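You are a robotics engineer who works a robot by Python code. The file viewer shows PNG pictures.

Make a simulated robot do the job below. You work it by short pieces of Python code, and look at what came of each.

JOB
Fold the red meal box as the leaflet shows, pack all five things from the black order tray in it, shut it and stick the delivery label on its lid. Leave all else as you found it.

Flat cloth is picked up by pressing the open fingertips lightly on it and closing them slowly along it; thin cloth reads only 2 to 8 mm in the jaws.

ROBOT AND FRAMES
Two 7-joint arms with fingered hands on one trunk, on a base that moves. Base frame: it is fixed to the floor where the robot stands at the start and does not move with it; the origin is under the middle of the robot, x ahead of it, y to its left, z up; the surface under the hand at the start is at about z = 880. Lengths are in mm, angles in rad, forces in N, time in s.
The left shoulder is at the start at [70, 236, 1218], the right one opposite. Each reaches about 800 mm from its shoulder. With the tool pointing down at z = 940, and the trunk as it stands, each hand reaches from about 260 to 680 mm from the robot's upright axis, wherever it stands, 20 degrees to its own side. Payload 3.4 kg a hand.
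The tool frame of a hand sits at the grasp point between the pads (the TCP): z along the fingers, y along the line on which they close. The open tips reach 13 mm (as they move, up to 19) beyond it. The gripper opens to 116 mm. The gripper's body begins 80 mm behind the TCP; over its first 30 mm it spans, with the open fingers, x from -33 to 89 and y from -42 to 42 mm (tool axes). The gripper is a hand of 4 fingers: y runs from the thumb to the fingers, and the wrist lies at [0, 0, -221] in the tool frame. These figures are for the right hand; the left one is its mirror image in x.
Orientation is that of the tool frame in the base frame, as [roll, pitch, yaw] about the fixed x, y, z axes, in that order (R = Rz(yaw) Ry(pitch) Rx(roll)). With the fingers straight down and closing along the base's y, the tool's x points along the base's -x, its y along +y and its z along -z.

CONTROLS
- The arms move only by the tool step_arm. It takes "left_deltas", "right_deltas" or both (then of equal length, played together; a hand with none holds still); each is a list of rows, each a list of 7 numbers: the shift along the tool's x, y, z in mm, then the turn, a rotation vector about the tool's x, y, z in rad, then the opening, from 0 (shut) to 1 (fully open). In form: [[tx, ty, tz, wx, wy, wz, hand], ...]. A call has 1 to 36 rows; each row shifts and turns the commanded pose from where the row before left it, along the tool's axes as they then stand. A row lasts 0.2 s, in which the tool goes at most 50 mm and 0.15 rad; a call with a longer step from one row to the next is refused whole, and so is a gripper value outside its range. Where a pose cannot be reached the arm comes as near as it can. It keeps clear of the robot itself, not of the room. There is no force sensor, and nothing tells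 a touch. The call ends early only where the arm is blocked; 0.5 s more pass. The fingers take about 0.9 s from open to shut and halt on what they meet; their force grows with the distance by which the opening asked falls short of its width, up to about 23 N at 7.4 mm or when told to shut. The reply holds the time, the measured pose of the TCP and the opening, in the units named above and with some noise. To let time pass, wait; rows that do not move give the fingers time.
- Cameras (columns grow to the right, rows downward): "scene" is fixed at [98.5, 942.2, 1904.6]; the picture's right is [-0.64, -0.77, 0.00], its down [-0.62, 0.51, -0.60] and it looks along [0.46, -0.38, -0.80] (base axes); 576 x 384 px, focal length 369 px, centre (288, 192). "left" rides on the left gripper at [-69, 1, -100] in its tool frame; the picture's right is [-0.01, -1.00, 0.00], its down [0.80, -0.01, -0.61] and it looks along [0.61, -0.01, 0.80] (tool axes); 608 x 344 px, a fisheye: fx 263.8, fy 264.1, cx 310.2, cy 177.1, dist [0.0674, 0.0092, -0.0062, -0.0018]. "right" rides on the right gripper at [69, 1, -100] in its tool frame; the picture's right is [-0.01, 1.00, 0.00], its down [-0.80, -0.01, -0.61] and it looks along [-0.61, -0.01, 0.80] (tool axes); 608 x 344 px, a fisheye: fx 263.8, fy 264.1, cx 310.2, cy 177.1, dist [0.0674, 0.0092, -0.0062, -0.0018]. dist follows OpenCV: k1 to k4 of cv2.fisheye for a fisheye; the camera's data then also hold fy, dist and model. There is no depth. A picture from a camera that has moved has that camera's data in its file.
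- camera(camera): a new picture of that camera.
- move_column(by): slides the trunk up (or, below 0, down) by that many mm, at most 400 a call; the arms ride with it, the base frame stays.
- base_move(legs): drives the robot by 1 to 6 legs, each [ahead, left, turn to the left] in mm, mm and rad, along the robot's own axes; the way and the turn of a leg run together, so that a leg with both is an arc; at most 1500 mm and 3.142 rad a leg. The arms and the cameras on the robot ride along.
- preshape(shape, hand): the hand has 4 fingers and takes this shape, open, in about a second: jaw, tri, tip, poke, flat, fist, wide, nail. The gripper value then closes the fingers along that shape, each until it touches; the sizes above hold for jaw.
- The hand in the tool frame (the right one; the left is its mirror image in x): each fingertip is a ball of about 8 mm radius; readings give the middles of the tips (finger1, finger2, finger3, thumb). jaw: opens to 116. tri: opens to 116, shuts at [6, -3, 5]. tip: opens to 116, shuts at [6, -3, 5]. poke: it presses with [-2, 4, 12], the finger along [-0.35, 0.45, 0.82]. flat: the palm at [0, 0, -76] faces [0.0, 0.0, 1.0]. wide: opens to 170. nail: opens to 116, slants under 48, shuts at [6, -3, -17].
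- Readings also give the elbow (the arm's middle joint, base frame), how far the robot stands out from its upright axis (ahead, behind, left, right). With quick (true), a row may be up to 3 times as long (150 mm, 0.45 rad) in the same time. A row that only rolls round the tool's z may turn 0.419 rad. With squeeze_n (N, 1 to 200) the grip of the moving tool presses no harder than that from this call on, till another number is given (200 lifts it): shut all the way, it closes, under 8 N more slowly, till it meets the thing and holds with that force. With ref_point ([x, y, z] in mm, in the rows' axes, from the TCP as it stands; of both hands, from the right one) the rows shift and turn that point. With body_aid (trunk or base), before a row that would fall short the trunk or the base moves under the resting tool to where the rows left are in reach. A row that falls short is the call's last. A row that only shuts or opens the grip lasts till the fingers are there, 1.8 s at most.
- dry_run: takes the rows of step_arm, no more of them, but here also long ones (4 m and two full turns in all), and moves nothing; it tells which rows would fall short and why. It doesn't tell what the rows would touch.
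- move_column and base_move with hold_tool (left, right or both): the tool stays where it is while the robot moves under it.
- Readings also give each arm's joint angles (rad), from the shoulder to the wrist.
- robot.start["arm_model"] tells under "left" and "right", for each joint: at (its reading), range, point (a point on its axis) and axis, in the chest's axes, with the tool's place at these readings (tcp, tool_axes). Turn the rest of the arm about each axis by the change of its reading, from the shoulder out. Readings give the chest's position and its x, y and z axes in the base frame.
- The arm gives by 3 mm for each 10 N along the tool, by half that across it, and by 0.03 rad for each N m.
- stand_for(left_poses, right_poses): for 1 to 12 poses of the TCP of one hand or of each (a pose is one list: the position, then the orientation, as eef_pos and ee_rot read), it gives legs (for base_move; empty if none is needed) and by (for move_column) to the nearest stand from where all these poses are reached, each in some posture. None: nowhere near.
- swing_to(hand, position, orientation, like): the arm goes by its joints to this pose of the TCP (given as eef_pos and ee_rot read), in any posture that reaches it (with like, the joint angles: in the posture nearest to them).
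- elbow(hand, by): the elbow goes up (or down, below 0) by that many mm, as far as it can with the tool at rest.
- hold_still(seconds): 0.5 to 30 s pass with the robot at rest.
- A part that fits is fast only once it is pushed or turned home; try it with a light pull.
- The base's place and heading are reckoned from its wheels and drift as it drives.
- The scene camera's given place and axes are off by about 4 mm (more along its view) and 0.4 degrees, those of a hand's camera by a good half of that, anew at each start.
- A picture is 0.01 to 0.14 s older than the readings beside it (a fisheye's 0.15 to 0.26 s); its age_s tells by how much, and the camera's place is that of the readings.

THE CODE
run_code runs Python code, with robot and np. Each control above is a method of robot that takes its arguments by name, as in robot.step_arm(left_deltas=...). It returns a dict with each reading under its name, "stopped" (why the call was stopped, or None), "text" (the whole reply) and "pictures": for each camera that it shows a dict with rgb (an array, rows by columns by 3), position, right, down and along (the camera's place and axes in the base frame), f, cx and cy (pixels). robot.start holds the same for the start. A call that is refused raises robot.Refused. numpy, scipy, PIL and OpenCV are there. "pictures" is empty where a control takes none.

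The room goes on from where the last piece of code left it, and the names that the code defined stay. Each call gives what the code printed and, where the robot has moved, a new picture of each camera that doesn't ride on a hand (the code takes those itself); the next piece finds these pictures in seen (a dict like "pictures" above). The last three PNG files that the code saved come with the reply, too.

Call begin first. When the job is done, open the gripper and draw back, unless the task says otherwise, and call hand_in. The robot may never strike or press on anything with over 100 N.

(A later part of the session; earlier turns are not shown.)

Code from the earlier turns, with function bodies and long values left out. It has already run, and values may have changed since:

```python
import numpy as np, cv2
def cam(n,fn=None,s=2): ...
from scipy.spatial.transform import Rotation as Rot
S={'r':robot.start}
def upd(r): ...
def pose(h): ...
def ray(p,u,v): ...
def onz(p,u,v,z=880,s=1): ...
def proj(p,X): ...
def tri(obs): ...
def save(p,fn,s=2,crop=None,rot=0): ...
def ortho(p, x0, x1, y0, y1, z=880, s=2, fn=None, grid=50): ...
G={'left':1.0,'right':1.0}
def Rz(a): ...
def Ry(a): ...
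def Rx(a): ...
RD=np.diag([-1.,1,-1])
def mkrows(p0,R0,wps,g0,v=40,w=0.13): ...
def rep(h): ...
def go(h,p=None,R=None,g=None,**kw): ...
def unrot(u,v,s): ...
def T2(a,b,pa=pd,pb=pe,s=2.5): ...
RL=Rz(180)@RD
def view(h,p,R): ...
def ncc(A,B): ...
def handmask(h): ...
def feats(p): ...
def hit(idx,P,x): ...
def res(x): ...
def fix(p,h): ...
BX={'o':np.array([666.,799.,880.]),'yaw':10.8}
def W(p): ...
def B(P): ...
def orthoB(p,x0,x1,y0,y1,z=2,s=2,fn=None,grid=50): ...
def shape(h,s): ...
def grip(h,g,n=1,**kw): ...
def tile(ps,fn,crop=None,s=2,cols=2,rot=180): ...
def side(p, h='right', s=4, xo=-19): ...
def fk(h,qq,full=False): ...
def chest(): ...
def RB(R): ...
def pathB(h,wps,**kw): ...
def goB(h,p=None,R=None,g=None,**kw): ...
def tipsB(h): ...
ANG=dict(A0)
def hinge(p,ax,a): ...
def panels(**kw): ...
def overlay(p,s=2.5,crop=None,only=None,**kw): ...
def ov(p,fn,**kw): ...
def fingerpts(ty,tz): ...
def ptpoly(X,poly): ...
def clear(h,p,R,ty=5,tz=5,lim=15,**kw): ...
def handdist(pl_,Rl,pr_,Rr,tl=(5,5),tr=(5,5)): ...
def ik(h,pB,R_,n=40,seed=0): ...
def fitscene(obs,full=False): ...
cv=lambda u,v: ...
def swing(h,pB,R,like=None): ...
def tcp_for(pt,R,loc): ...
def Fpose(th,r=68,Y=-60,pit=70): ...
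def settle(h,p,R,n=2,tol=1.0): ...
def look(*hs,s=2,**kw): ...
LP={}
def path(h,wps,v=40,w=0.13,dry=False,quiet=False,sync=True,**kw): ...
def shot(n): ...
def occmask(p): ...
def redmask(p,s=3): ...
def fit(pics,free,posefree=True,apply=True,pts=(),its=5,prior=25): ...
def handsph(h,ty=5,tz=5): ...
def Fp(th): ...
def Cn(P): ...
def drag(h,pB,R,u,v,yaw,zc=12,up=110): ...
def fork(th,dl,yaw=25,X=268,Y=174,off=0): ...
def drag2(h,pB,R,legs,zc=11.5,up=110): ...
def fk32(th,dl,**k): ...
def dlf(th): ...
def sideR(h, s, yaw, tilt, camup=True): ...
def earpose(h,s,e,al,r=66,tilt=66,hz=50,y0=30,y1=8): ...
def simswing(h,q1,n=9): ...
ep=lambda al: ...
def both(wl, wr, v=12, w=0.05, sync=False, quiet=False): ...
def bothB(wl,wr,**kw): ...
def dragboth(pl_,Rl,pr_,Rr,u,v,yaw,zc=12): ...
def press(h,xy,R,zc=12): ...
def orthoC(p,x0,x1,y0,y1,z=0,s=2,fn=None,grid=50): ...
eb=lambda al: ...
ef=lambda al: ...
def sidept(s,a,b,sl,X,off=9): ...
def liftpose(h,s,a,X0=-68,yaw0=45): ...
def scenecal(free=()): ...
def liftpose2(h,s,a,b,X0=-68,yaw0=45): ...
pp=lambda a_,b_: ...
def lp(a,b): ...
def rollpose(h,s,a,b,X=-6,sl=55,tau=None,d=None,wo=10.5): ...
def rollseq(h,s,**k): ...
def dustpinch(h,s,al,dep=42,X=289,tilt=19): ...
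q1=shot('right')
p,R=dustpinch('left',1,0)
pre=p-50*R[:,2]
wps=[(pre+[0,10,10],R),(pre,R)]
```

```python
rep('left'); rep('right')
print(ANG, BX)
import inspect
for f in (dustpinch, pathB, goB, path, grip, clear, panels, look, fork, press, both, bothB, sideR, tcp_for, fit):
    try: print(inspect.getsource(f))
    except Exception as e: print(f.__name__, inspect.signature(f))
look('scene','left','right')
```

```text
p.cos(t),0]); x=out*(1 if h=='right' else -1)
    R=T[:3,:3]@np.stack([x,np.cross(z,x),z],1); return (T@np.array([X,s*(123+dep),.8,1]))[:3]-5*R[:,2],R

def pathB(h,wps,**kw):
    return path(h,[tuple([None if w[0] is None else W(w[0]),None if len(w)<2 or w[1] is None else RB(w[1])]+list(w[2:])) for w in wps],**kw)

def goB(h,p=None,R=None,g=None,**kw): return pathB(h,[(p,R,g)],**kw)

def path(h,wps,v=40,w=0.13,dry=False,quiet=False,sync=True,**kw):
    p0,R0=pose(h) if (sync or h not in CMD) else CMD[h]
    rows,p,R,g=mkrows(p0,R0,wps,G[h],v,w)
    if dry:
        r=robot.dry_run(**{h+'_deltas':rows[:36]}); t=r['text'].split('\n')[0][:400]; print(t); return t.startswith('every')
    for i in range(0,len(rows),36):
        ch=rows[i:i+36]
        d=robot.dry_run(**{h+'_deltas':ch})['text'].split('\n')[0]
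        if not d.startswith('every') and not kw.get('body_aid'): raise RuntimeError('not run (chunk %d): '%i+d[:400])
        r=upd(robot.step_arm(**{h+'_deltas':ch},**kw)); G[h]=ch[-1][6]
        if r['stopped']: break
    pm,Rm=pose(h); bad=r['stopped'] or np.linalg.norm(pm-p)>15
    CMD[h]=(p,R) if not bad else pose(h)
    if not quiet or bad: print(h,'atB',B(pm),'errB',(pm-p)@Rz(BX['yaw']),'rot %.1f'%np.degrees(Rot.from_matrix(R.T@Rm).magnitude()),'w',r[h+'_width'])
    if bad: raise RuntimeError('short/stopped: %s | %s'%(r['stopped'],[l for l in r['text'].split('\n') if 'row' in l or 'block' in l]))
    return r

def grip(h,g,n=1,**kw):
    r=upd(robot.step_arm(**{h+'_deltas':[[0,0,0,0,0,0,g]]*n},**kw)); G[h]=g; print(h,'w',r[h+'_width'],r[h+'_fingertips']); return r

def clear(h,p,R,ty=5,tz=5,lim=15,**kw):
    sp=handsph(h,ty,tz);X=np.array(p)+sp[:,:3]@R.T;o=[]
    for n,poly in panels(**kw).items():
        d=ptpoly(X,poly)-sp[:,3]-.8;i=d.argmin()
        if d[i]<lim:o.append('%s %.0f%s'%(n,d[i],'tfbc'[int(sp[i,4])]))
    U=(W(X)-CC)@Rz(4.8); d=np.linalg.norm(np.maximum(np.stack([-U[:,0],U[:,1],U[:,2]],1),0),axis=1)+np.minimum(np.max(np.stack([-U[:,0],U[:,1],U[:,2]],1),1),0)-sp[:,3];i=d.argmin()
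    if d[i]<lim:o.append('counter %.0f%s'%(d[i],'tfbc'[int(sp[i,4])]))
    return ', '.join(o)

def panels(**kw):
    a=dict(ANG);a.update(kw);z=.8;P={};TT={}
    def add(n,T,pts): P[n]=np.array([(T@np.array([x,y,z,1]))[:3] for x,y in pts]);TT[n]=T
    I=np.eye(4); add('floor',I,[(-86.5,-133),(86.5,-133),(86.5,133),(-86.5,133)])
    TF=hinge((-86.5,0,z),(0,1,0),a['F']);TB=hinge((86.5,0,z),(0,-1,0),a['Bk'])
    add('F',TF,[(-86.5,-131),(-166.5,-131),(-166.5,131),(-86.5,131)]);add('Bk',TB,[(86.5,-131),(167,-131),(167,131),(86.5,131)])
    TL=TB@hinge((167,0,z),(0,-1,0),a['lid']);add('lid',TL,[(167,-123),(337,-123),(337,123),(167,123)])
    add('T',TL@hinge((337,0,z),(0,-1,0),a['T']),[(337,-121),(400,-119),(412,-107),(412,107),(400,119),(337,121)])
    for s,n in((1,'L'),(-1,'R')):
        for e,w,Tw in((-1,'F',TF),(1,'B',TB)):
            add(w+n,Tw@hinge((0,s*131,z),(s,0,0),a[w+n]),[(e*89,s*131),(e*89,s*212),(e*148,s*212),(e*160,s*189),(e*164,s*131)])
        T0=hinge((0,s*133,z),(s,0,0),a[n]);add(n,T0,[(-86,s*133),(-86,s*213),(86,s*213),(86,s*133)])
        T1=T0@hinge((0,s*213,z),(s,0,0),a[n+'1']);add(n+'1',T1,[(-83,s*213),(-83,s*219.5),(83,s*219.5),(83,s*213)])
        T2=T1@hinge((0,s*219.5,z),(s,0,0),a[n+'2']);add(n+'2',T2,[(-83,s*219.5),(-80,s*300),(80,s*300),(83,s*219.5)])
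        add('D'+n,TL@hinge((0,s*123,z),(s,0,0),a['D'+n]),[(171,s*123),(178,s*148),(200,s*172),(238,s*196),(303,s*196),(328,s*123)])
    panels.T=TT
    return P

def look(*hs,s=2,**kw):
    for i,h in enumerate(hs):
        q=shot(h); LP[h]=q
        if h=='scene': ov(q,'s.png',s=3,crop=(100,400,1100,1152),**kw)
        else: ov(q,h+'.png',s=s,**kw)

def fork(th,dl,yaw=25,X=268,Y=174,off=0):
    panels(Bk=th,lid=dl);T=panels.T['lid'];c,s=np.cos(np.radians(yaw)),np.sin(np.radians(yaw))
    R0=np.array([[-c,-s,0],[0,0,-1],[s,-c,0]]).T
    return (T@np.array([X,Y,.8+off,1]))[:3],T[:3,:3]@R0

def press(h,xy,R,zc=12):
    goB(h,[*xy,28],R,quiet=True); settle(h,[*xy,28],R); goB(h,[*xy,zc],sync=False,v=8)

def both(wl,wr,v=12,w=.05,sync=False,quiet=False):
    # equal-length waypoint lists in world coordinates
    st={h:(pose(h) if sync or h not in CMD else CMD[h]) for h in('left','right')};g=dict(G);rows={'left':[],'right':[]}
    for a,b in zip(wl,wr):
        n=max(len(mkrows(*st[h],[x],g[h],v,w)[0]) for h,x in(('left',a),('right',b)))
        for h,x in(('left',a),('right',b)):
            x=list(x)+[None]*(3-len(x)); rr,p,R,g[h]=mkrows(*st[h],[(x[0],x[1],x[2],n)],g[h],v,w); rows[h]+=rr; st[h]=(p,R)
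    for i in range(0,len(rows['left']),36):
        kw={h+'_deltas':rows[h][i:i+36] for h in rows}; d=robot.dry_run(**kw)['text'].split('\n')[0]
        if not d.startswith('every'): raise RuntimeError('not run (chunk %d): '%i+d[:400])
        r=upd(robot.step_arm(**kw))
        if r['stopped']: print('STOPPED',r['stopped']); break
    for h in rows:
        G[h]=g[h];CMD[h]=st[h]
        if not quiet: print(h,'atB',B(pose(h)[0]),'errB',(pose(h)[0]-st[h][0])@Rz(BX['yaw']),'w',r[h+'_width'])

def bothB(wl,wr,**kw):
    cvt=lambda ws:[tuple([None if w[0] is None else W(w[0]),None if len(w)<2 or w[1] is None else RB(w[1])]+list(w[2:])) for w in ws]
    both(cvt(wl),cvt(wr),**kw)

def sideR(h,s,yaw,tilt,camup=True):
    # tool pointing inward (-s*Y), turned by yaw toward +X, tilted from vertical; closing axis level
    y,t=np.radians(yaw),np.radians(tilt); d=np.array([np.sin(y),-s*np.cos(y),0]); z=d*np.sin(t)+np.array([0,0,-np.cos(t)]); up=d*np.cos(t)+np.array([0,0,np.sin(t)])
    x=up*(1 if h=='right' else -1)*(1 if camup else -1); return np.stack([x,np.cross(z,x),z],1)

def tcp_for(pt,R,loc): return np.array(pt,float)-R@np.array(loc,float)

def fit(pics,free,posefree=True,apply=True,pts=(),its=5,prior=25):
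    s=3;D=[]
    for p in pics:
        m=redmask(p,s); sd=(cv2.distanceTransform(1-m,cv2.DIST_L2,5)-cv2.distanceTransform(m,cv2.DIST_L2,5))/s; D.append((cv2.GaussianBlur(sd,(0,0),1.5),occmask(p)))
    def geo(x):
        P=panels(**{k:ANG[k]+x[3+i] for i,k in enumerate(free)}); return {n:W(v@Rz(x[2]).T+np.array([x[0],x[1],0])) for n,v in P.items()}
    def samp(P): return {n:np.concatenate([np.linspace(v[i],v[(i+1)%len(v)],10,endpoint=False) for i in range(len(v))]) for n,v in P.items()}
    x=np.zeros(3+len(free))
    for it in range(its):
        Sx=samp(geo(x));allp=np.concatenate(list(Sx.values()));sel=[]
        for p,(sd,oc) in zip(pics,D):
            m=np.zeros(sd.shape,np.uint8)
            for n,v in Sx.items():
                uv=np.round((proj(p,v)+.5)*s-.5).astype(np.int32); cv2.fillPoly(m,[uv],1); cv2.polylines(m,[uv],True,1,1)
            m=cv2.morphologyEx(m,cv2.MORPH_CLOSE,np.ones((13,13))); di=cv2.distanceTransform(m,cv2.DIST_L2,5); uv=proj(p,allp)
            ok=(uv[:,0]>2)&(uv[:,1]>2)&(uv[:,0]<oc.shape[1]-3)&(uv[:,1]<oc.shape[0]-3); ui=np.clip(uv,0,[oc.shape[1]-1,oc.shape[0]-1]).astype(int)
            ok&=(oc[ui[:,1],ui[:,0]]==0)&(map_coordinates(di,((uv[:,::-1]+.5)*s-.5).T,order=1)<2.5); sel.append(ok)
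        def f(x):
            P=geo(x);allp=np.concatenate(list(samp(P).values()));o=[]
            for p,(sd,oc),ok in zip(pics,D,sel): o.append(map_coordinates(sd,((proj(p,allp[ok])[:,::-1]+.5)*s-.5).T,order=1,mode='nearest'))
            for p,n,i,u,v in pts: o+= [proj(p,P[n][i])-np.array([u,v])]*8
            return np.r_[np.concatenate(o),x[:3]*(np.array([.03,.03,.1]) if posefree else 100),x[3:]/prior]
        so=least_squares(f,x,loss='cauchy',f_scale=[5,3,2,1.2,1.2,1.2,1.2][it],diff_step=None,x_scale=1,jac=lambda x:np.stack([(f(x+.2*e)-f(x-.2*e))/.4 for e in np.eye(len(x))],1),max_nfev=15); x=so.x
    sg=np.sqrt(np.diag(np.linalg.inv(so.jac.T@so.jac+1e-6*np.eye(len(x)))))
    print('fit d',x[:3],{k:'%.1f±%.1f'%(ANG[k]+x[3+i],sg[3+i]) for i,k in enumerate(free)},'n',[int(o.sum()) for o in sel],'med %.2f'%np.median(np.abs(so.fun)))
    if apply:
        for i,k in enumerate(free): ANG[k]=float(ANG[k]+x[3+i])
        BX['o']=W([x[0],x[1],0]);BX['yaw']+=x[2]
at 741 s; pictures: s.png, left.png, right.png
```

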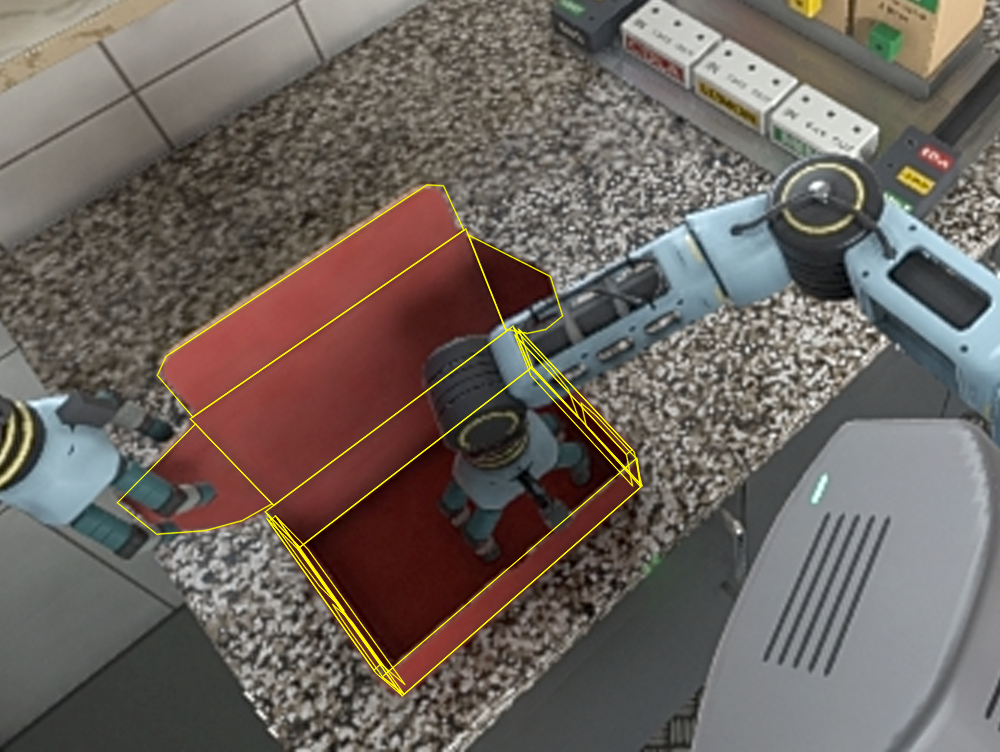

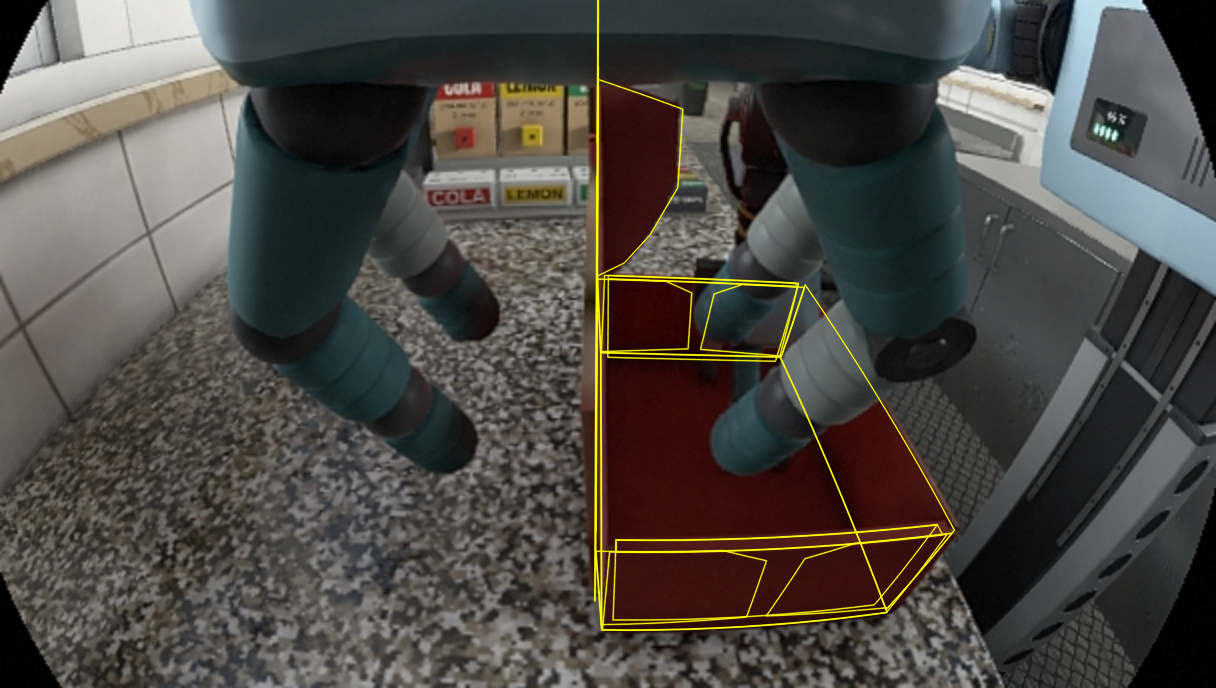

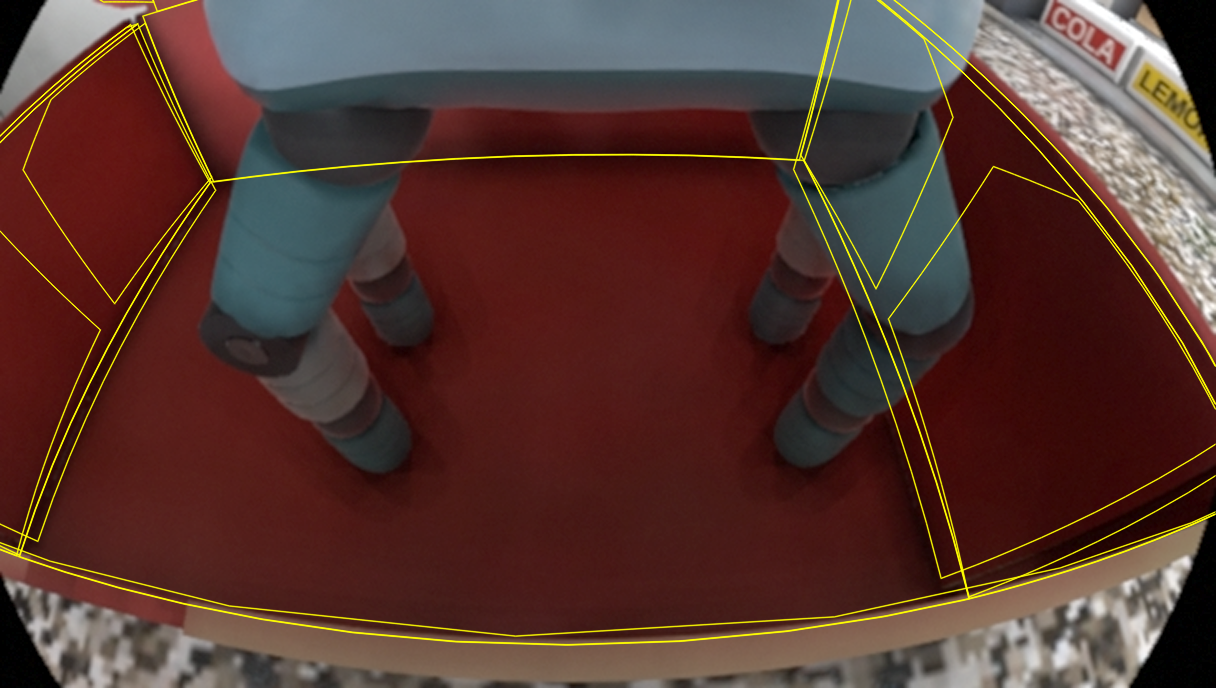

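```python
print(ANG,BX,G)
for al in (0,30,60,80,100):
    p,R=dustpinch('left',1,al); print(al,p,R[:,2],clear('left',p,R,ty=8,DL=al,lim=20), ik('left',p,R))
rep('left');rep('right')
pathB('left',[dustpinch('left',1,al) for al in range(10,101,10)],sync=False,v=10,w=.1,dry=True)
```

```text
{'F': 86.11895701182054, 'Bk': 85.92555969614796, 'FL': 90, 'FR': 90, 'BL': 90, 'BR': 90, 'L': 90, 'L1': 90, 'L2': 90, 'R': 90, 'R1': 90, 'R2': 90, 'lid': 2.49099609388833, 'T': 0, 'DL': 0, 'DR': 64.76614074632985} {'o': array([552.4, 937.1, 880. ]), 'yaw': np.float64(3.5498853627756595)} {'left': 0.45, 'right': 0.75}
  margin 0.43 [1.78, 0.64, -1.69, 1.01, -1.11, 1.57, 0.36] elbowB [-192.2  313.8  384.9]
  margin 0.26 [1.64, 0.64, -1.42, 1.01, 1.84, -1.66, -2.74] elbowB [-188.7  313.6  360.8]
  margin 0.10 [2.06, -0.3, 2.29, 1.01, 1.15, 1.59, -0.51] elbowB [-174.9  114.3  448.3]
  margin 0.06 [2.0, -0.34, 2.16, 1.01, -1.87, -1.65, 2.61] elbowB [-172.   105.8  436.4]
0 [ 95.7 166.6 207.8] [-0.  -0.3 -0.9] lid 17t, DL -1t [(np.float64(0.43346411462072965), array([ 1.8,  0.6, -1.7,  1. , -1.1,  1.6,  0.4]), array([-192.2,  313.8,  384.9])), (np.float64(0.2597690441021183), array([ 1.6,  0.6, -1.4,  1. ,  1.8, -1.7, -2.7]), array([-188.7,  313.6,  360.8])), (np.float64(0.1011499043379348), array([ 2.1, -0.3,  2.3,  1. ,  1.2,  1.6, -0.5]), array([-174.9,  114.3,  448.3])), (np.float64(0.06076199953375694), array([ 2. , -0.3,  2.2,  1. , -1.9, -1.6,  2.6]), array([-172. ,  105.8,  436.4])), (np.float64(7.771561172376096e-16), array([ 1.6, -0.4,  1.3,  1. ,  2. ,  2. , -0.5]), array([-157.2,   93.6,  350.4])), (np.float64(5.551115123125783e-17), array([ 1.6, -0.4,  1.3,  1. , -1.1, -2. ,  2.6]), array([-157.2,   93.6,  350.3]))]
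  margin 0.58 [1.76, 0.84, -1.6, 1.42, -1.3, 1.43, 1.09] elbowB [-226.1  358.9  376.4]
  margin 0.52 [1.66, 0.84, -1.45, 1.42, 1.77, -1.49, -2.04] elbowB [-223.4  358.4  360.7]
  margin 0.13 [-0.92, 2.43, 0.83, 1.42, -0.84, 1.15, 0.92] elbowB [-237.3  335.1  458.3]
  margin 0.01 [2.35, -0.37, 2.55, 1.42, 1.04, 1.25, -0.12] elbowB [-216.5   90.6  505.4]
30 [ 73.9 160.8 208.4] [ 0.1 -0.3 -0.9] lid 17t, DL -1t [(np.float64(0.5776279834262317), array([ 1.8,  0.8, -1.6,  1.4, -1.3,  1.4,  1.1]), array([-226.1,  358.9,  376.4])), (np.float64(0.5199203605563487), array([ 1.7,  0.8, -1.5,  1.4,  1.8, -1.5, -2. ]), array([-223.4,  358.4,  360.7])), (np.float64(0.13328939524871464), array([-0.9,  2.4,  0.8,  1.4, -0.8,  1.1,  0.9]), array([-237.3,  335.1,  458.3])), (np.float64(0.010696827276890808), array([ 2.3, -0.4,  2.6,  1.4,  1. ,  1.3, -0.1]), array([-216.5,   90.6,  505.4])), (np.float64(8.43769498715119e-15), array([ 2.3, -0.4,  2.5,  1.4, -2. , -1.3,  3. ]), array([-214.5,   82.6,  498.7]))]
  margin 0.62 [1.78, 0.89, -1.6, 1.67, -1.49, 1.39, 1.81] elbowB [-236.   368.   379.3]
  margin 0.58 [1.71, 0.89, -1.51, 1.67, 1.62, -1.43, -1.33] elbowB [-234.   367.9  368.7]
  margin 0.17 [-0.84, 2.4, 0.84, 1.67, -1.09, 1.05, 1.71] elbowB [-252.4  342.6  469.6]
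60 [ 58.  144.8 208.8] [ 0.3 -0.2 -1. ] lid 17t, DL -1t [(np.float64(0.6187148486284206), array([ 1.8,  0.9, -1.6,  1.7, -1.5,  1.4,  1.8]), array([-236. ,  368. ,  379.3])), (np.float64(0.5798801541121636), array([ 1.7,  0.9, -1.5,  1.7,  1.6, -1.4, -1.3]), array([-234. ,  367.9,  368.7])), (np.float64(0.16982189291108396), array([-0.8,  2.4,  0.8,  1.7, -1.1,  1.1,  1.7]), array([-252.4,  342.6,  469.6]))]
  margin 0.59 [1.83, 0.84, -1.65, 1.73, -1.57, 1.42, 2.28] elbowB [-227.6  357.1  390.4]
  margin 0.56 [1.78, 0.84, -1.59, 1.73, 1.54, -1.45, -0.86] elbowB [-225.8  357.5  381.3]
  margin 0.12 [-0.85, 2.44, 0.89, 1.74, -1.24, 1.09, 2.23] elbowB [-245.7  332.1  474.2]
80 [ 52.8 130.6 209. ] [ 0.3 -0.1 -1. ] lid 16t, DL -1t [(np.float64(0.5918701562317259), array([ 1.8,  0.8, -1.7,  1.7, -1.6,  1.4,  2.3]), array([-227.6,  357.1,  390.4])), (np.float64(0.5584847772147459), array([ 1.8,  0.8, -1.6,  1.7,  1.5, -1.4, -0.9]), array([-225.8,  357.5,  381.3])), (np.float64(0.12444078525710944), array([-0.8,  2.4,  0.9,  1.7, -1.2,  1.1,  2.2]), array([-245.7,  332.1,  474.2]))]
  margin 0.51 [1.85, 0.73, -1.68, 1.71, 1.51, -1.49, -0.44] elbowB [-210.   334.3  398.9]
  margin 0.30 [1.89, 0.72, -1.73, 1.71, -1.6, 1.47, 2.71] elbowB [-211.6  333.5  406.4]
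  margin 0.05 [-0.93, 2.51, 1.01, 1.71, 1.78, -1.23, -0.46] elbowB [-226.7  314.8  467.8]
  margin 0.04 [-0.9, 2.53, 0.96, 1.71, -1.33, 1.2, 2.68] elbowB [-228.6  311.1  474.7]
100 [ 52.8 115.4 209. ] [ 0.3  0.1 -1. ] lid 13t, T 19f, DL -1t [(np.float64(0.5129351763835339), array([ 1.9,  0.7, -1.7,  1.7,  1.5, -1.5, -0.4]), array([-210. ,  334.3,  398.9])), (np.float64(0.2963670979436124), array([ 1.9,  0.7, -1.7,  1.7, -1.6,  1.5,  2.7]), array([-211.6,  333.5,  406.4])), (np.float64(0.053714119218319034), array([-0.9,  2.5,  1. ,  1.7,  1.8, -1.2, -0.5]), array([-226.7,  314.8,  467.8])), (np.float64(0.03612225453789453), array([-0.9,  2.5,  1. ,  1.7, -1.3,  1.2,  2.7]), array([-228.6,  311.1,  474.7]))]
left [ 636.8 1108.3 1088.9] x [0.06, -0.94, 0.33] y [-1.0, -0.06, 0.03] z [-0.01, -0.33, -0.94] w 52.7 q [1.84, 0.64, -1.79, 1.03, -1.03, 1.53, 0.36]
right [530.9 892.4 893.7] x [-1.0, -0.06, -0.0] y [-0.06, 1.0, -0.0] z [0.0, -0.0, -1.0] w 86.2 q [1.45, 0.19, -1.74, 1.43, 1.47, -1.37, -0.28]
every row is in reach
at 741 s; pictures: scene
```

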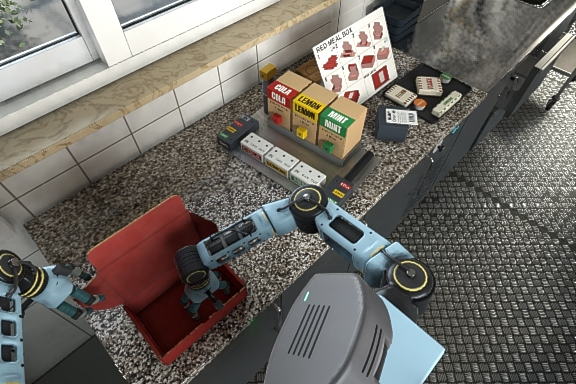

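```python
pr,Rr=pose('right'); prB=B(pr); RrB=Rz(-BX['yaw'])@Rr
ds=[handdist(*dustpinch('left',1,al),prB,RrB) for al in (60,80,100)]; print(ds)
assert min(ds)>10
grip('left',0)
pathB('left',[dustpinch('left',1,al) for al in range(10,101,10)],sync=False,v=10,w=.1)
look('scene','left',DL=100)
```

```text
[np.float64(110.341825578764), np.float64(89.98140026342597), np.float64(70.3708544315111)]
left w 0.2 [[-19.1, 7.7, 4.2], [19.3, 7.1, 4.3], [18.6, -6.3, 3.6], [-19.6, -4.2, 4.1]]
left atB [ 51.5 114.1 211.5] errB [-1.3 -1.3  2.5] rot 0.5 w 0.2
at 748 s; pictures: scene, s.png, left.png
```

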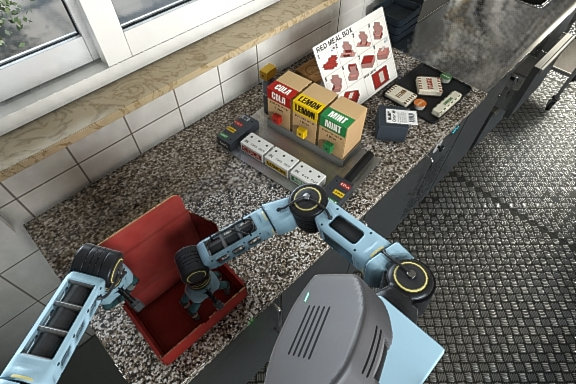

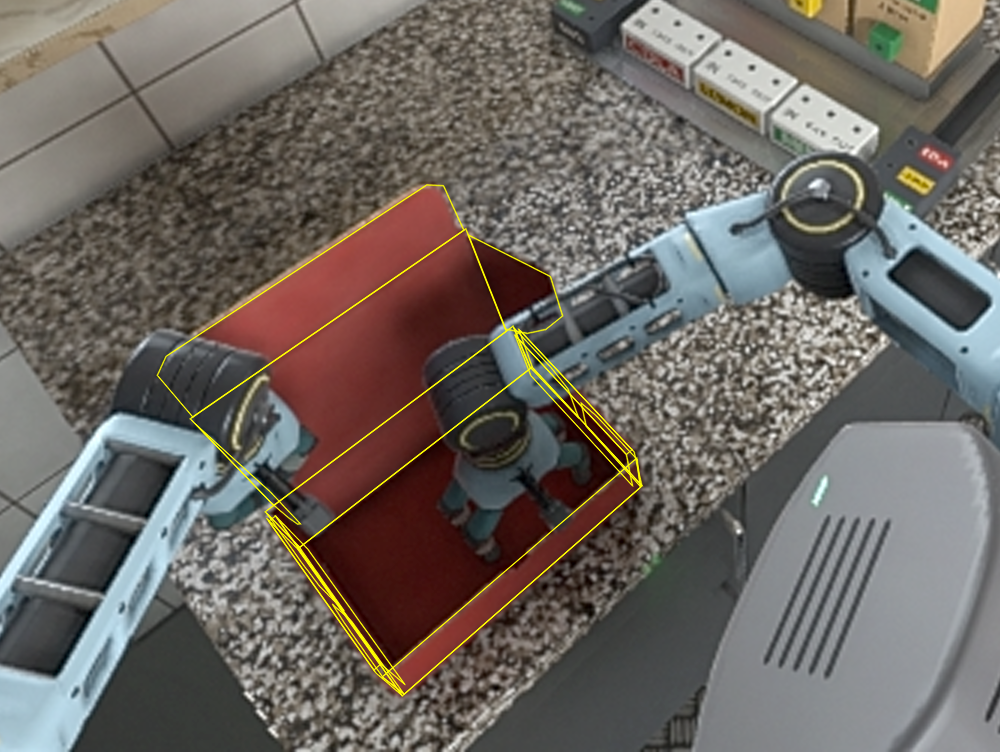

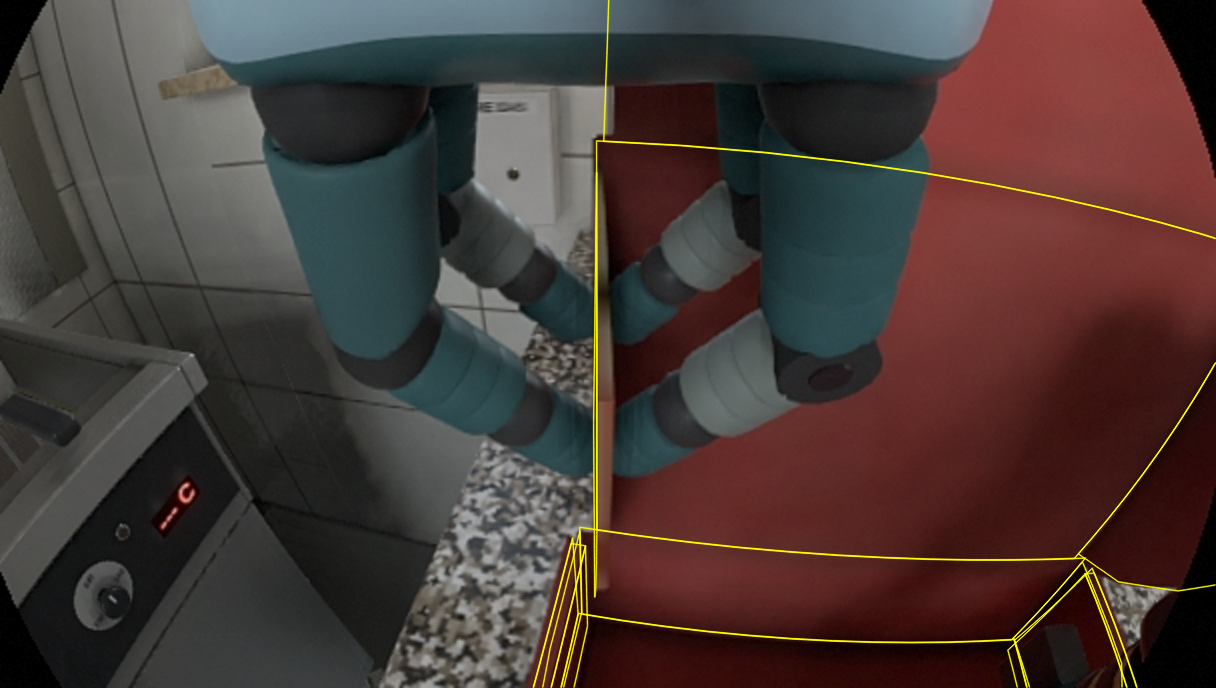

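```python
pathB('left',[dustpinch('left',1,al) for al in (90,80,72,66)],sync=False,v=10,w=.1)
grip('left',.5)
p,R=dustpinch('left',1,66); goB('left',p-55*R[:,2],R,sync=False,v=20)
ANG['DL']=64
look('scene','left')
fit([LP['scene'],LP['left']],['DL','DR','lid','T'],apply=False)
```

```text
left atB [ 54.4 140.5 211.7] errB [-1.4 -0.3  2.8] rot 0.4 w 0.2
left w 57.0 [[-18.8, 35.9, 4.2], [19.2, 37.0, 4.2], [19.2, -36.8, 4.9], [-18.2, -37.1, 5.2]]
left atB [ 40.  146.1 264.2] errB [-1.  -1.9  2.9] rot 0.4 w 57.0
fit d [-2.4  1.1 -1.4] {'DL': '66.5±0.5', 'DR': '59.1±1.9', 'lid': '3.8±0.3', 'T': '-4.8±1.2'} n [146, 58] med 0.67
at 754 s; pictures: scene, s.png, left.png
```

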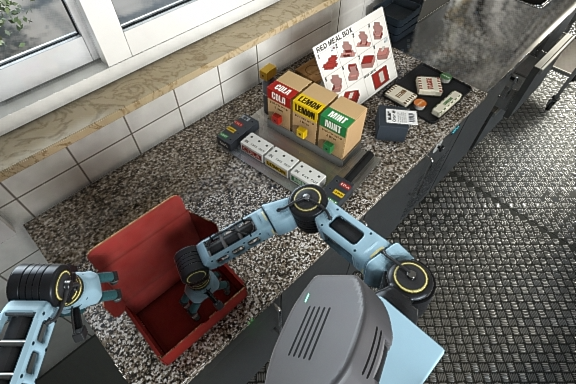

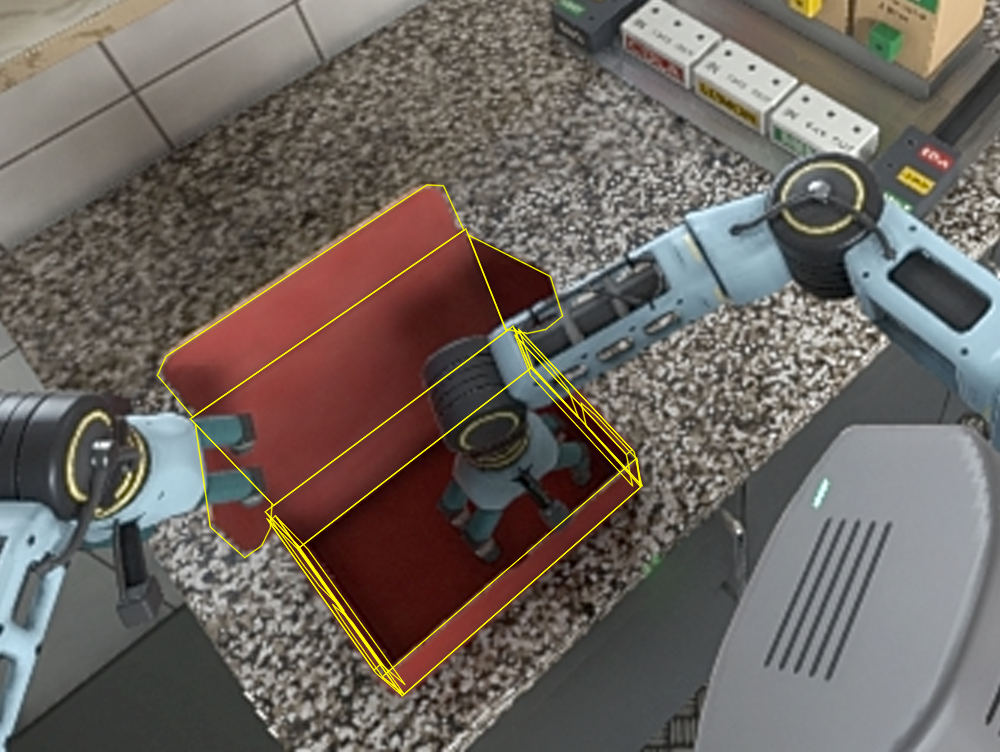

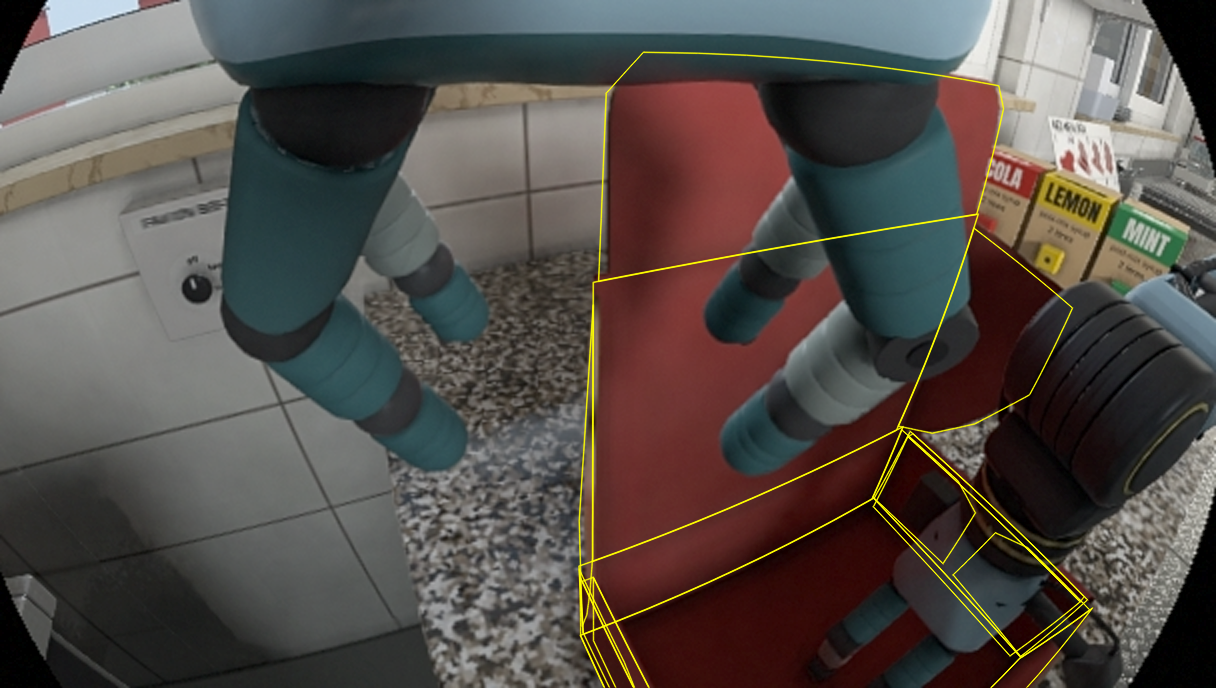

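```python
ANG['DL']=66; ANG['DR']=63
def tuckpinch(h,s,al,r=48,Y=85,beta=40,flip=1,**kw):
    panels(T=al,**kw); T=panels.T['T']; b=np.radians(beta)
    z=np.array([-np.sin(b),-s*np.cos(b),0]); out=np.array([np.cos(b),-s*np.sin(b),0]); x=out*(1 if h=='right' else -1)*flip
    R=T[:3,:3]@np.stack([x,np.cross(z,x),z],1); return (T@np.array([337+r,s*Y,.8,1]))[:3]-5*R[:,2],R
import io,contextlib
def ikq(h,p,R):
    with contextlib.redirect_stdout(io.StringIO()): return ik(h,p,R)
for r,Y,be in ((48,85,40),(50,70,45),(50,60,55),(52,60,65),(50,85,60)):
    print(r,Y,be)
    for al in (0,50,90,108):
        p,R=tuckpinch('left',1,al,r,Y,be); k=ikq('left',p,R)
        print('  ',al,p,clear('left',p,R,ty=8,T=al,lim=20),'|',clear('left',p,R,ty=25,T=min(al,68),lim=20) if al==50 else '',[(round(a[0],2),a[1]) for a in k[:2]])
```

```text
48 85 40
   0 [ 98.3  88.8 302.2] T -1t |  [(np.float64(0.36), array([ 1.5,  0.6, -1.1,  0.9,  2.1, -1.6,  0.5])), (np.float64(0.29), array([ 1.6,  0.6, -1.2,  0.9, -1. ,  1.6, -2.7]))]
   50 [ 58.6  88.8 285. ] T -1t | T 16t [(np.float64(0.63), array([ 0.8,  0.9, -0.4,  1.9,  1.7, -1.1,  0.2])), (np.float64(0.31), array([-0.5,  2.3,  0.4,  1.9,  0.3,  0.5,  2.2]))]
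   90 [ 45.7  88.8 252.4] T -1t, DL -1f |  [(np.float64(0.46), array([ 0.9,  1.3, -1.1,  2.1,  0.1,  0.2,  1.3])), (np.float64(0.45), array([ 0.2,  0.5,  0. ,  2.1,  1.5, -0.8, -0.7]))]
   108 [ 47.8  88.8 236.6] T -1t, DL -11f |  [(np.float64(0.57), array([ 0.5,  1.2, -0.8,  1.9,  0.4,  0.4,  0.5])), (np.float64(0.57), array([ 0.4,  1.1, -0.6,  1.9,  0.1,  0.4,  0.8]))]
50 70 45
   0 [ 98.4  73.5 304.5] T -1t |  [(np.float64(0.36), array([ 1.6,  0.5, -1.1,  0.9,  2.1, -1.6,  0.5])), (np.float64(0.33), array([ 1.7,  0.6, -1.3,  0.9, -1. ,  1.6, -2.7]))]
   50 [ 56.9  73.5 286.6] T -1t | T 16t [(np.float64(0.56), array([ 0.9,  0.9, -0.5,  2. ,  1.6, -1. ,  0.3])), (np.float64(0.33), array([-0.8,  2. ,  0.9,  2. ,  2.4, -0.4, -0. ]))]
   90 [ 43.4  73.5 252.5] T -1t, DL 17f |  [(np.float64(0.36), array([ 0.7,  1.3, -0.9,  2.2,  0.6,  0. ,  0.7])), (np.float64(0.36), array([ 0.7,  1.3, -0.9,  2.2, -2.4, -0. , -2.6]))]
   108 [ 45.6  73.5 235.9] T -1t, DL 7f |  [(np.float64(0.49), array([ 0.5,  1.1, -0.8,  2. ,  0.8,  0.3,  0.1])), (np.float64(0.49), array([ 0.3,  1. , -0.6,  2. ,  0.4,  0.2,  0.5]))]
50 60 55
   0 [ 98.4  62.9 305.1] T -1t |  [(np.float64(0.37), array([ 1.8,  0.5, -1.4,  0.9, -1. ,  1.6, -2.6])), (np.float64(0.34), array([ 1.7,  0.5, -1.3,  0.9,  2. , -1.7,  0.5]))]
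   50 [ 56.5  62.9 286.9] T -1t | T 16t [(np.float64(0.47), array([ 1.5,  1.1, -1.3,  2. , -1.7,  0.8, -2.5])), (np.float64(0.47), array([ 1.2,  1. , -0.9,  2. ,  1.4, -1. ,  0.7]))]
   90 [ 42.8  62.9 252.5] T -1t |  [(np.float64(0.24), array([ 1.5,  1.3, -1.8,  2.3,  2.5,  0.4, -1.1])), (np.float64(0.24), array([ 0.5,  1.1, -0.7,  2.3,  0.1, -0.3,  1.1]))]
   108 [ 45.   62.9 235.7] T -1t |  [(np.float64(0.39), array([ 0. ,  0.6, -0.2,  2.1, -1.6,  0.2,  2.1])), (np.float64(0.39), array([ 0.1,  0.8, -0.4,  2.1,  0.3,  0. ,  0.3]))]
52 60 65
   0 [ 98.5  62.1 307.5] T -1t |  [(np.float64(0.32), array([ 1.9,  0.4, -1.5,  0.8, -1. ,  1.7, -2.6])), (np.float64(0.28), array([ 1.8,  0.4, -1.4,  0.8,  2. , -1.7,  0.5]))]
   50 [ 54.6  62.1 288.6] T -1t | T 16t [(np.float64(0.41), array([ 1.7,  1.1, -1.4,  2.1, -1.9,  1. , -2.2])), (np.float64(0.41), array([ 1.4,  1. , -1.1,  2.1,  1.2, -1.1,  0.9]))]
   90 [ 40.4  62.1 252.6] T -1t |  [(np.float64(0.15), array([ 0.5,  1.1, -0.8,  2.4, -0.2, -0.6,  1.3])), (np.float64(0.15), array([ 0.3,  0.9, -0.5,  2.4,  0. , -0.6,  0.9]))]
   108 [ 42.7  62.1 235.1] T -1t |  [(np.float64(0.32), array([-0.1,  0.1, -0.1,  2.2, -2.1,  0.4,  2.1])), (np.float64(0.32), array([ 0.5,  1. , -1. ,  2.2, -1.1, -0.6,  1.9]))]
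50 85 60
   0 [ 98.4  87.5 305.3] T -1t |  [(np.float64(0.32), array([ 1.8,  0.5, -1.5,  0.8, -1. ,  1.7, -2.7])), (np.float64(0.29), array([ 1.8,  0.5, -1.4,  0.8,  2. , -1.7,  0.5]))]
   50 [ 56.3  87.5 287.1] T -1t | T 16t [(np.float64(0.45), array([ 1.3,  1.1, -1. ,  2.1,  1.4, -1. ,  0.7])), (np.float64(0.45), array([ 1.5,  1.1, -1.2,  2.1, -1.7,  0.9, -2.4]))]
   90 [ 42.6  87.5 252.5] T -1t, DL 20f |  [(np.float64(0.2), array([ 1.4,  1.3, -1.7,  2.3,  2.6,  0.5, -1.2])), (np.float64(0.2), array([ 0.4,  1.2, -0.6,  2.3, -0. , -0.4,  1.2]))]
   108 [ 44.8  87.5 235.7] T -1t, DL 12f |  [(np.float64(0.36), array([-0.1,  0.3, -0.1,  2.2, -1.7,  0.3,  2.1])), (np.float64(0.36), array([-0. ,  0.7, -0.3,  2.2, -0. , -0. ,  0.6]))]
at 754 s; pictures: none, as the robot has not moved
```

```python
def drylong(h,wps):
    p,R=pose(h);rows=[]
    for w in wps:
        p1,R1=W(w[0]),RB(w[1]); rows.append(list(R.T@(p1-p))+list(Rot.from_matrix(R.T@R1).as_rotvec())+[G[h]]); p,R=p1,R1
    t=robot.dry_run(**{h+'_deltas':[[float(x) for x in r] for r in rows]})['text'].split('\n')[0]; print(t[:500]); return t.startswith('every')
for fl in (-1,1):
  for be in (45,55):
    tp=lambda al:tuckpinch('left',1,al,50,55,be,fl)
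    p0,R0=tp(0); cur=B(pose('left')[0]); Rc=Rz(-BX['yaw'])@pose('left')[1]
    print(fl,be,[clear('left',*tp(al),ty=8,T=al,lim=20) for al in (0,50,90,108)])
    drylong('left',[(cur+[-20,30,70],Rc),(p0-60*R0[:,2],R0)]+[tp(al) for al in (0,20,40,60,80,95,108,90,70)])
Rh=Ry(-8)@RD
print(Rh[:,2])
for al in (60,90,108):
    print(al,clear('right',[-35,-55,14],Rh,ty=52,T=al,lim=40),handdist(*tuckpinch('left',1,al,50,55,50,-1),[-35,-55,14],Rh,tr=(52,5)))
```

```text
-1 45 ['T -1t', 'T -1t', 'T -1t', 'T -1t, DL 15c']
every row is in reach
-1 55 ['T -1t', 'T -1t', 'T -1t', 'T -1t, DL 16c']
every row is in reach
1 45 ['T -1t', 'T -1t', 'T -1t', 'T -1t, DL 15b']
left hand would fall short: row 2, 3, 4 (row 2: joint 3, 7 at its end (1 is at the shoulder); short by 12.0 mm and 0.244 rad; another posture of the arm reaches the last pose; with body_aid the robot looks for a place from which the rows are in reach)
1 55 ['T -1t', 'T -1t', 'T -1t', 'T -1t']
left hand would fall short: row 2, 3, 4, 5, 6, 7, 8, 9, 10 (row 2: joint 3, 7 at its end (1 is at the shoulder); short by 16.0 mm and 0.297 rad; another posture of the arm reaches the last pose; with body_aid the robot looks for a place from which the rows are in reach)
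[ 0.1  0.  -1. ]
60 floor -3t, F 16f, FR 11f, BR 23t, R 13f, R1 15f, R2 6f, counter -2t 82.13674829529924
90 floor -3t, F 16f, T 39b, FR 11f, BR 23t, R 13f, R1 15f, R2 6f, counter -2t 78.46394187616036
108 floor -3t, F 16f, T 40b, FR 11f, BR 23t, R 13f, R1 15f, R2 6f, counter -2t 78.06110385444987
at 754 s; pictures: scene
```

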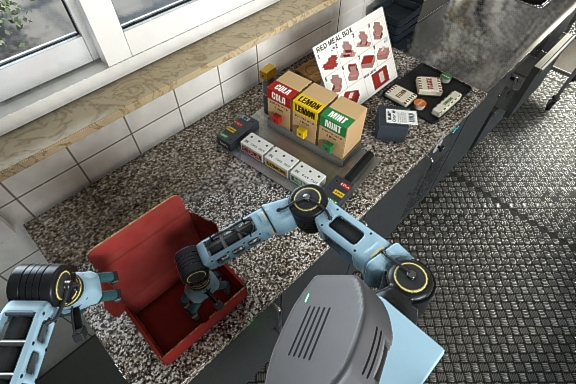

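```python
def chk(h,wps,n=5,lim=20,ty=None,**kw):
    p,R=B(pose(h)[0]),Rz(-BX['yaw'])@pose(h)[1]; ty=8+58*G[h] if ty is None else ty
    for i,w in enumerate(wps):
        p1=p if w[0] is None else np.array(w[0],float); R1=R if len(w)<2 or w[1] is None else w[1]; rv=Rot.from_matrix(R.T@R1).as_rotvec()
        o=[clear(h,p+(p1-p)*f,R@Rot.from_rotvec(rv*f).as_matrix(),ty=ty,lim=lim,**kw) for f in np.linspace(0,1,n+1)[1:]]
        print(' seg',i,o); p,R=p1,R1
Rh=Ry(-6)@RD
goB('right',[-20,-42,30],RD,sync=False,v=10); press('right',[-32,-42],Rh,13)
tp=lambda al,**k:tuckpinch('left',1,al,50,55,50,-1,**k)
p0,R0=tp(0); cur=B(pose('left')[0]); Rc=Rz(-BX['yaw'])@pose('left')[1]
wps=[(cur+[-15,20,100],Rc),(p0-65*R0[:,2],R0)]
chk('left',wps+[(p0,R0)])
```

```text
right atB [-21.1 -43.6  30.5] errB [-1.1 -1.6  0.5] rot 0.7 w 86.2
right atB [-31.5 -41.4  18.2] errB [0.5 0.6 5.2] rot 0.3 w 85.8
 seg 0 ['', '', '', '', '']
 seg 1 ['', '', '', '', '']
 seg 2 ['', '', '', '', '']
at 759 s; pictures: scene
```

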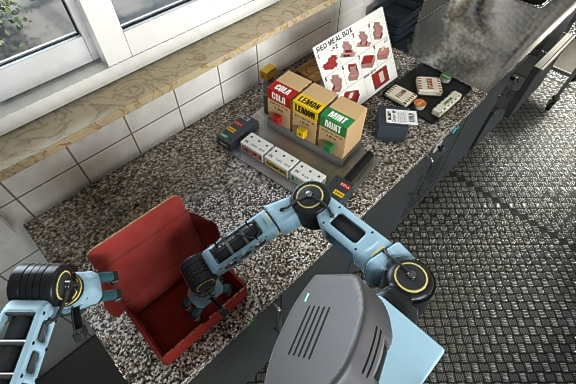

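```python
pathB('left',wps,v=30,w=.12)
look('scene','left')
fit([LP['scene'],LP['left']],['DL','DR','lid','T'],apply=False)
```

```text
left atB [101.5 100.4 355.4] errB [1.8 0.4 0.8] rot 0.5 w 57.3
fit d [ 0.2  1.8 -0.4] {'DL': '68.2±0.6', 'DR': '61.8±0.5', 'lid': '2.3±0.1', 'T': '0.5±0.5'} n [139, 127] med 0.55
at 762 s; pictures: scene, s.png, left.png
```

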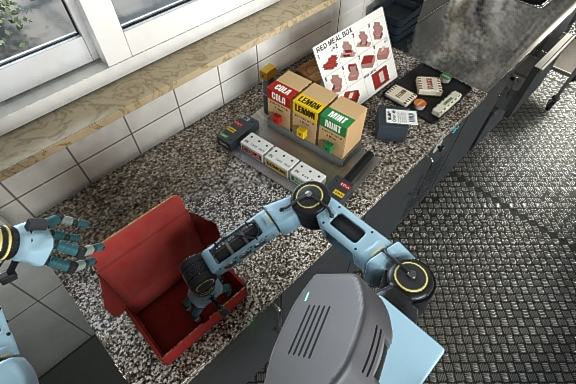

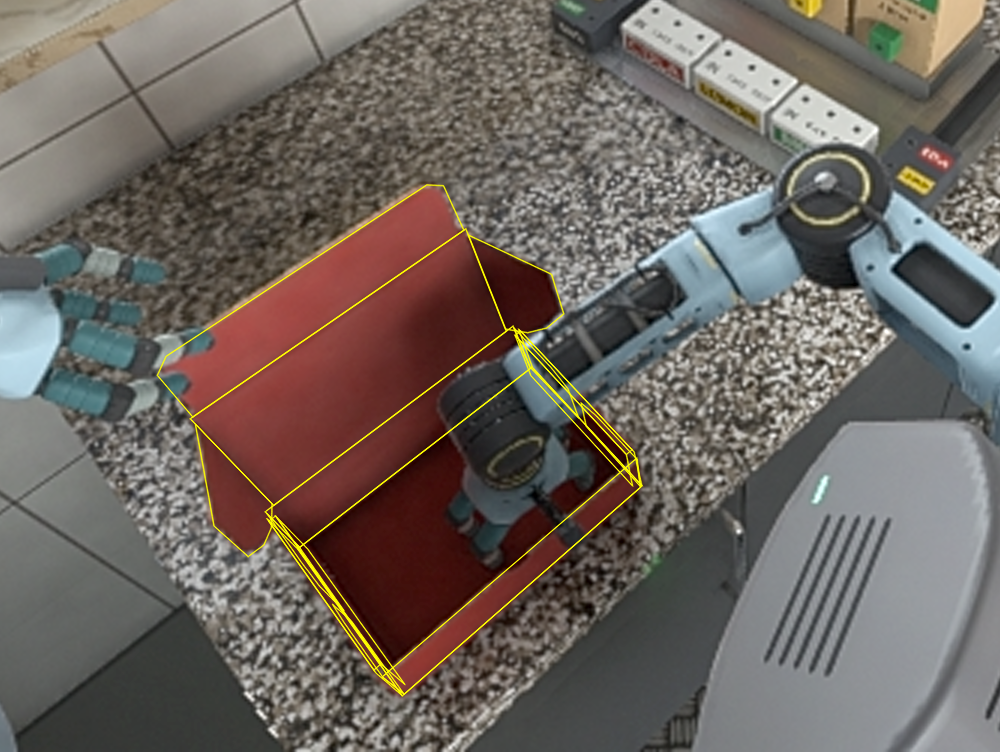

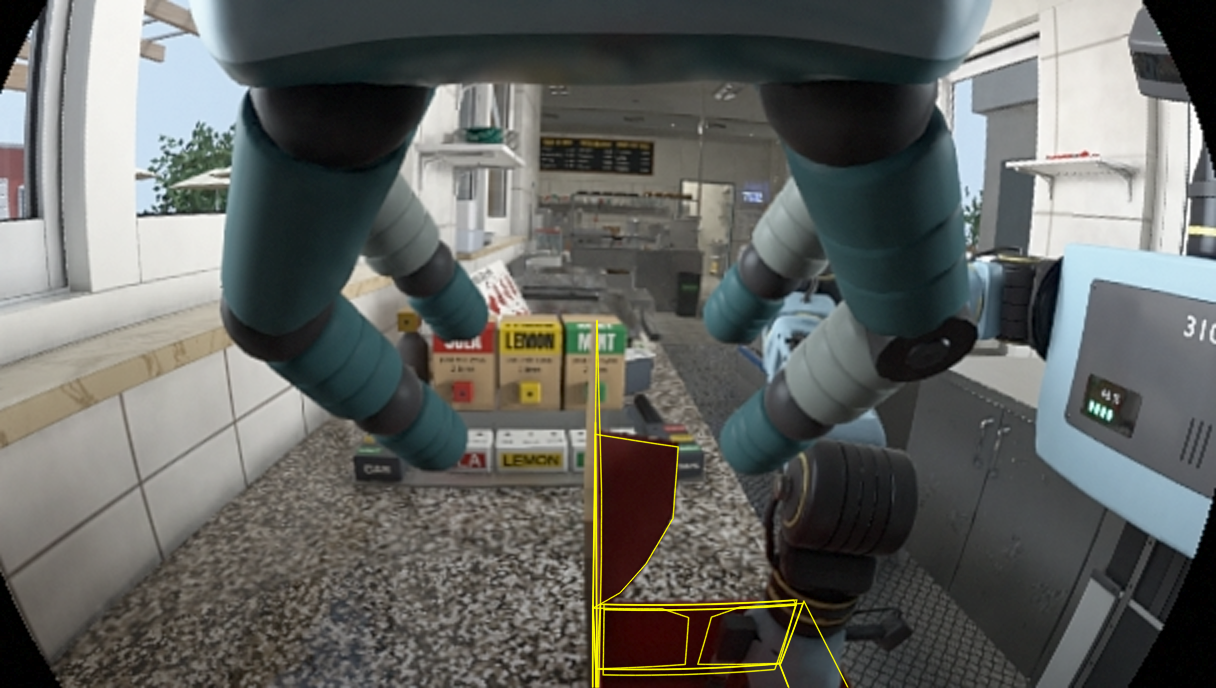

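```python
goB('left',p0,R0,g=.35,v=15); settle('left',p0,R0)
grip('left',0)
pathB('left',[tp(al) for al in range(8,65,8)],sync=False,v=10,w=.1)
look('scene','left',T=64)
rep('left'); print(B(np.array(S['r']['left_elbow'])) if 'left_elbow' in S['r'] else list(S['r'].keys()))
```

```text
left atB [ 98.9  57.4 304.2] errB [ 0.5 -0.8 -0.6] rot 0.4 w 40.0
left w 0.0 [[-18.6, 8.3, 4.1], [18.8, 7.3, 3.5], [19.4, -5.1, 4.4], [-18.3, -4.6, 3.6]]
left atB [ 45.6  56.4 279.3] errB [-3.6 -1.8  3.3] rot 0.6 w 0.0
left [ 594.4  996.2 1159.3] x [-0.52, -0.8, 0.29] y [-0.45, -0.03, -0.89] z [0.72, -0.6, -0.35] w 0.0 q [1.81, 1.24, -1.78, 2.18, -1.93, 0.36, 0.79]
[-314.1  421.7  363. ]
at 771 s; pictures: scene, s.png, left.png
```

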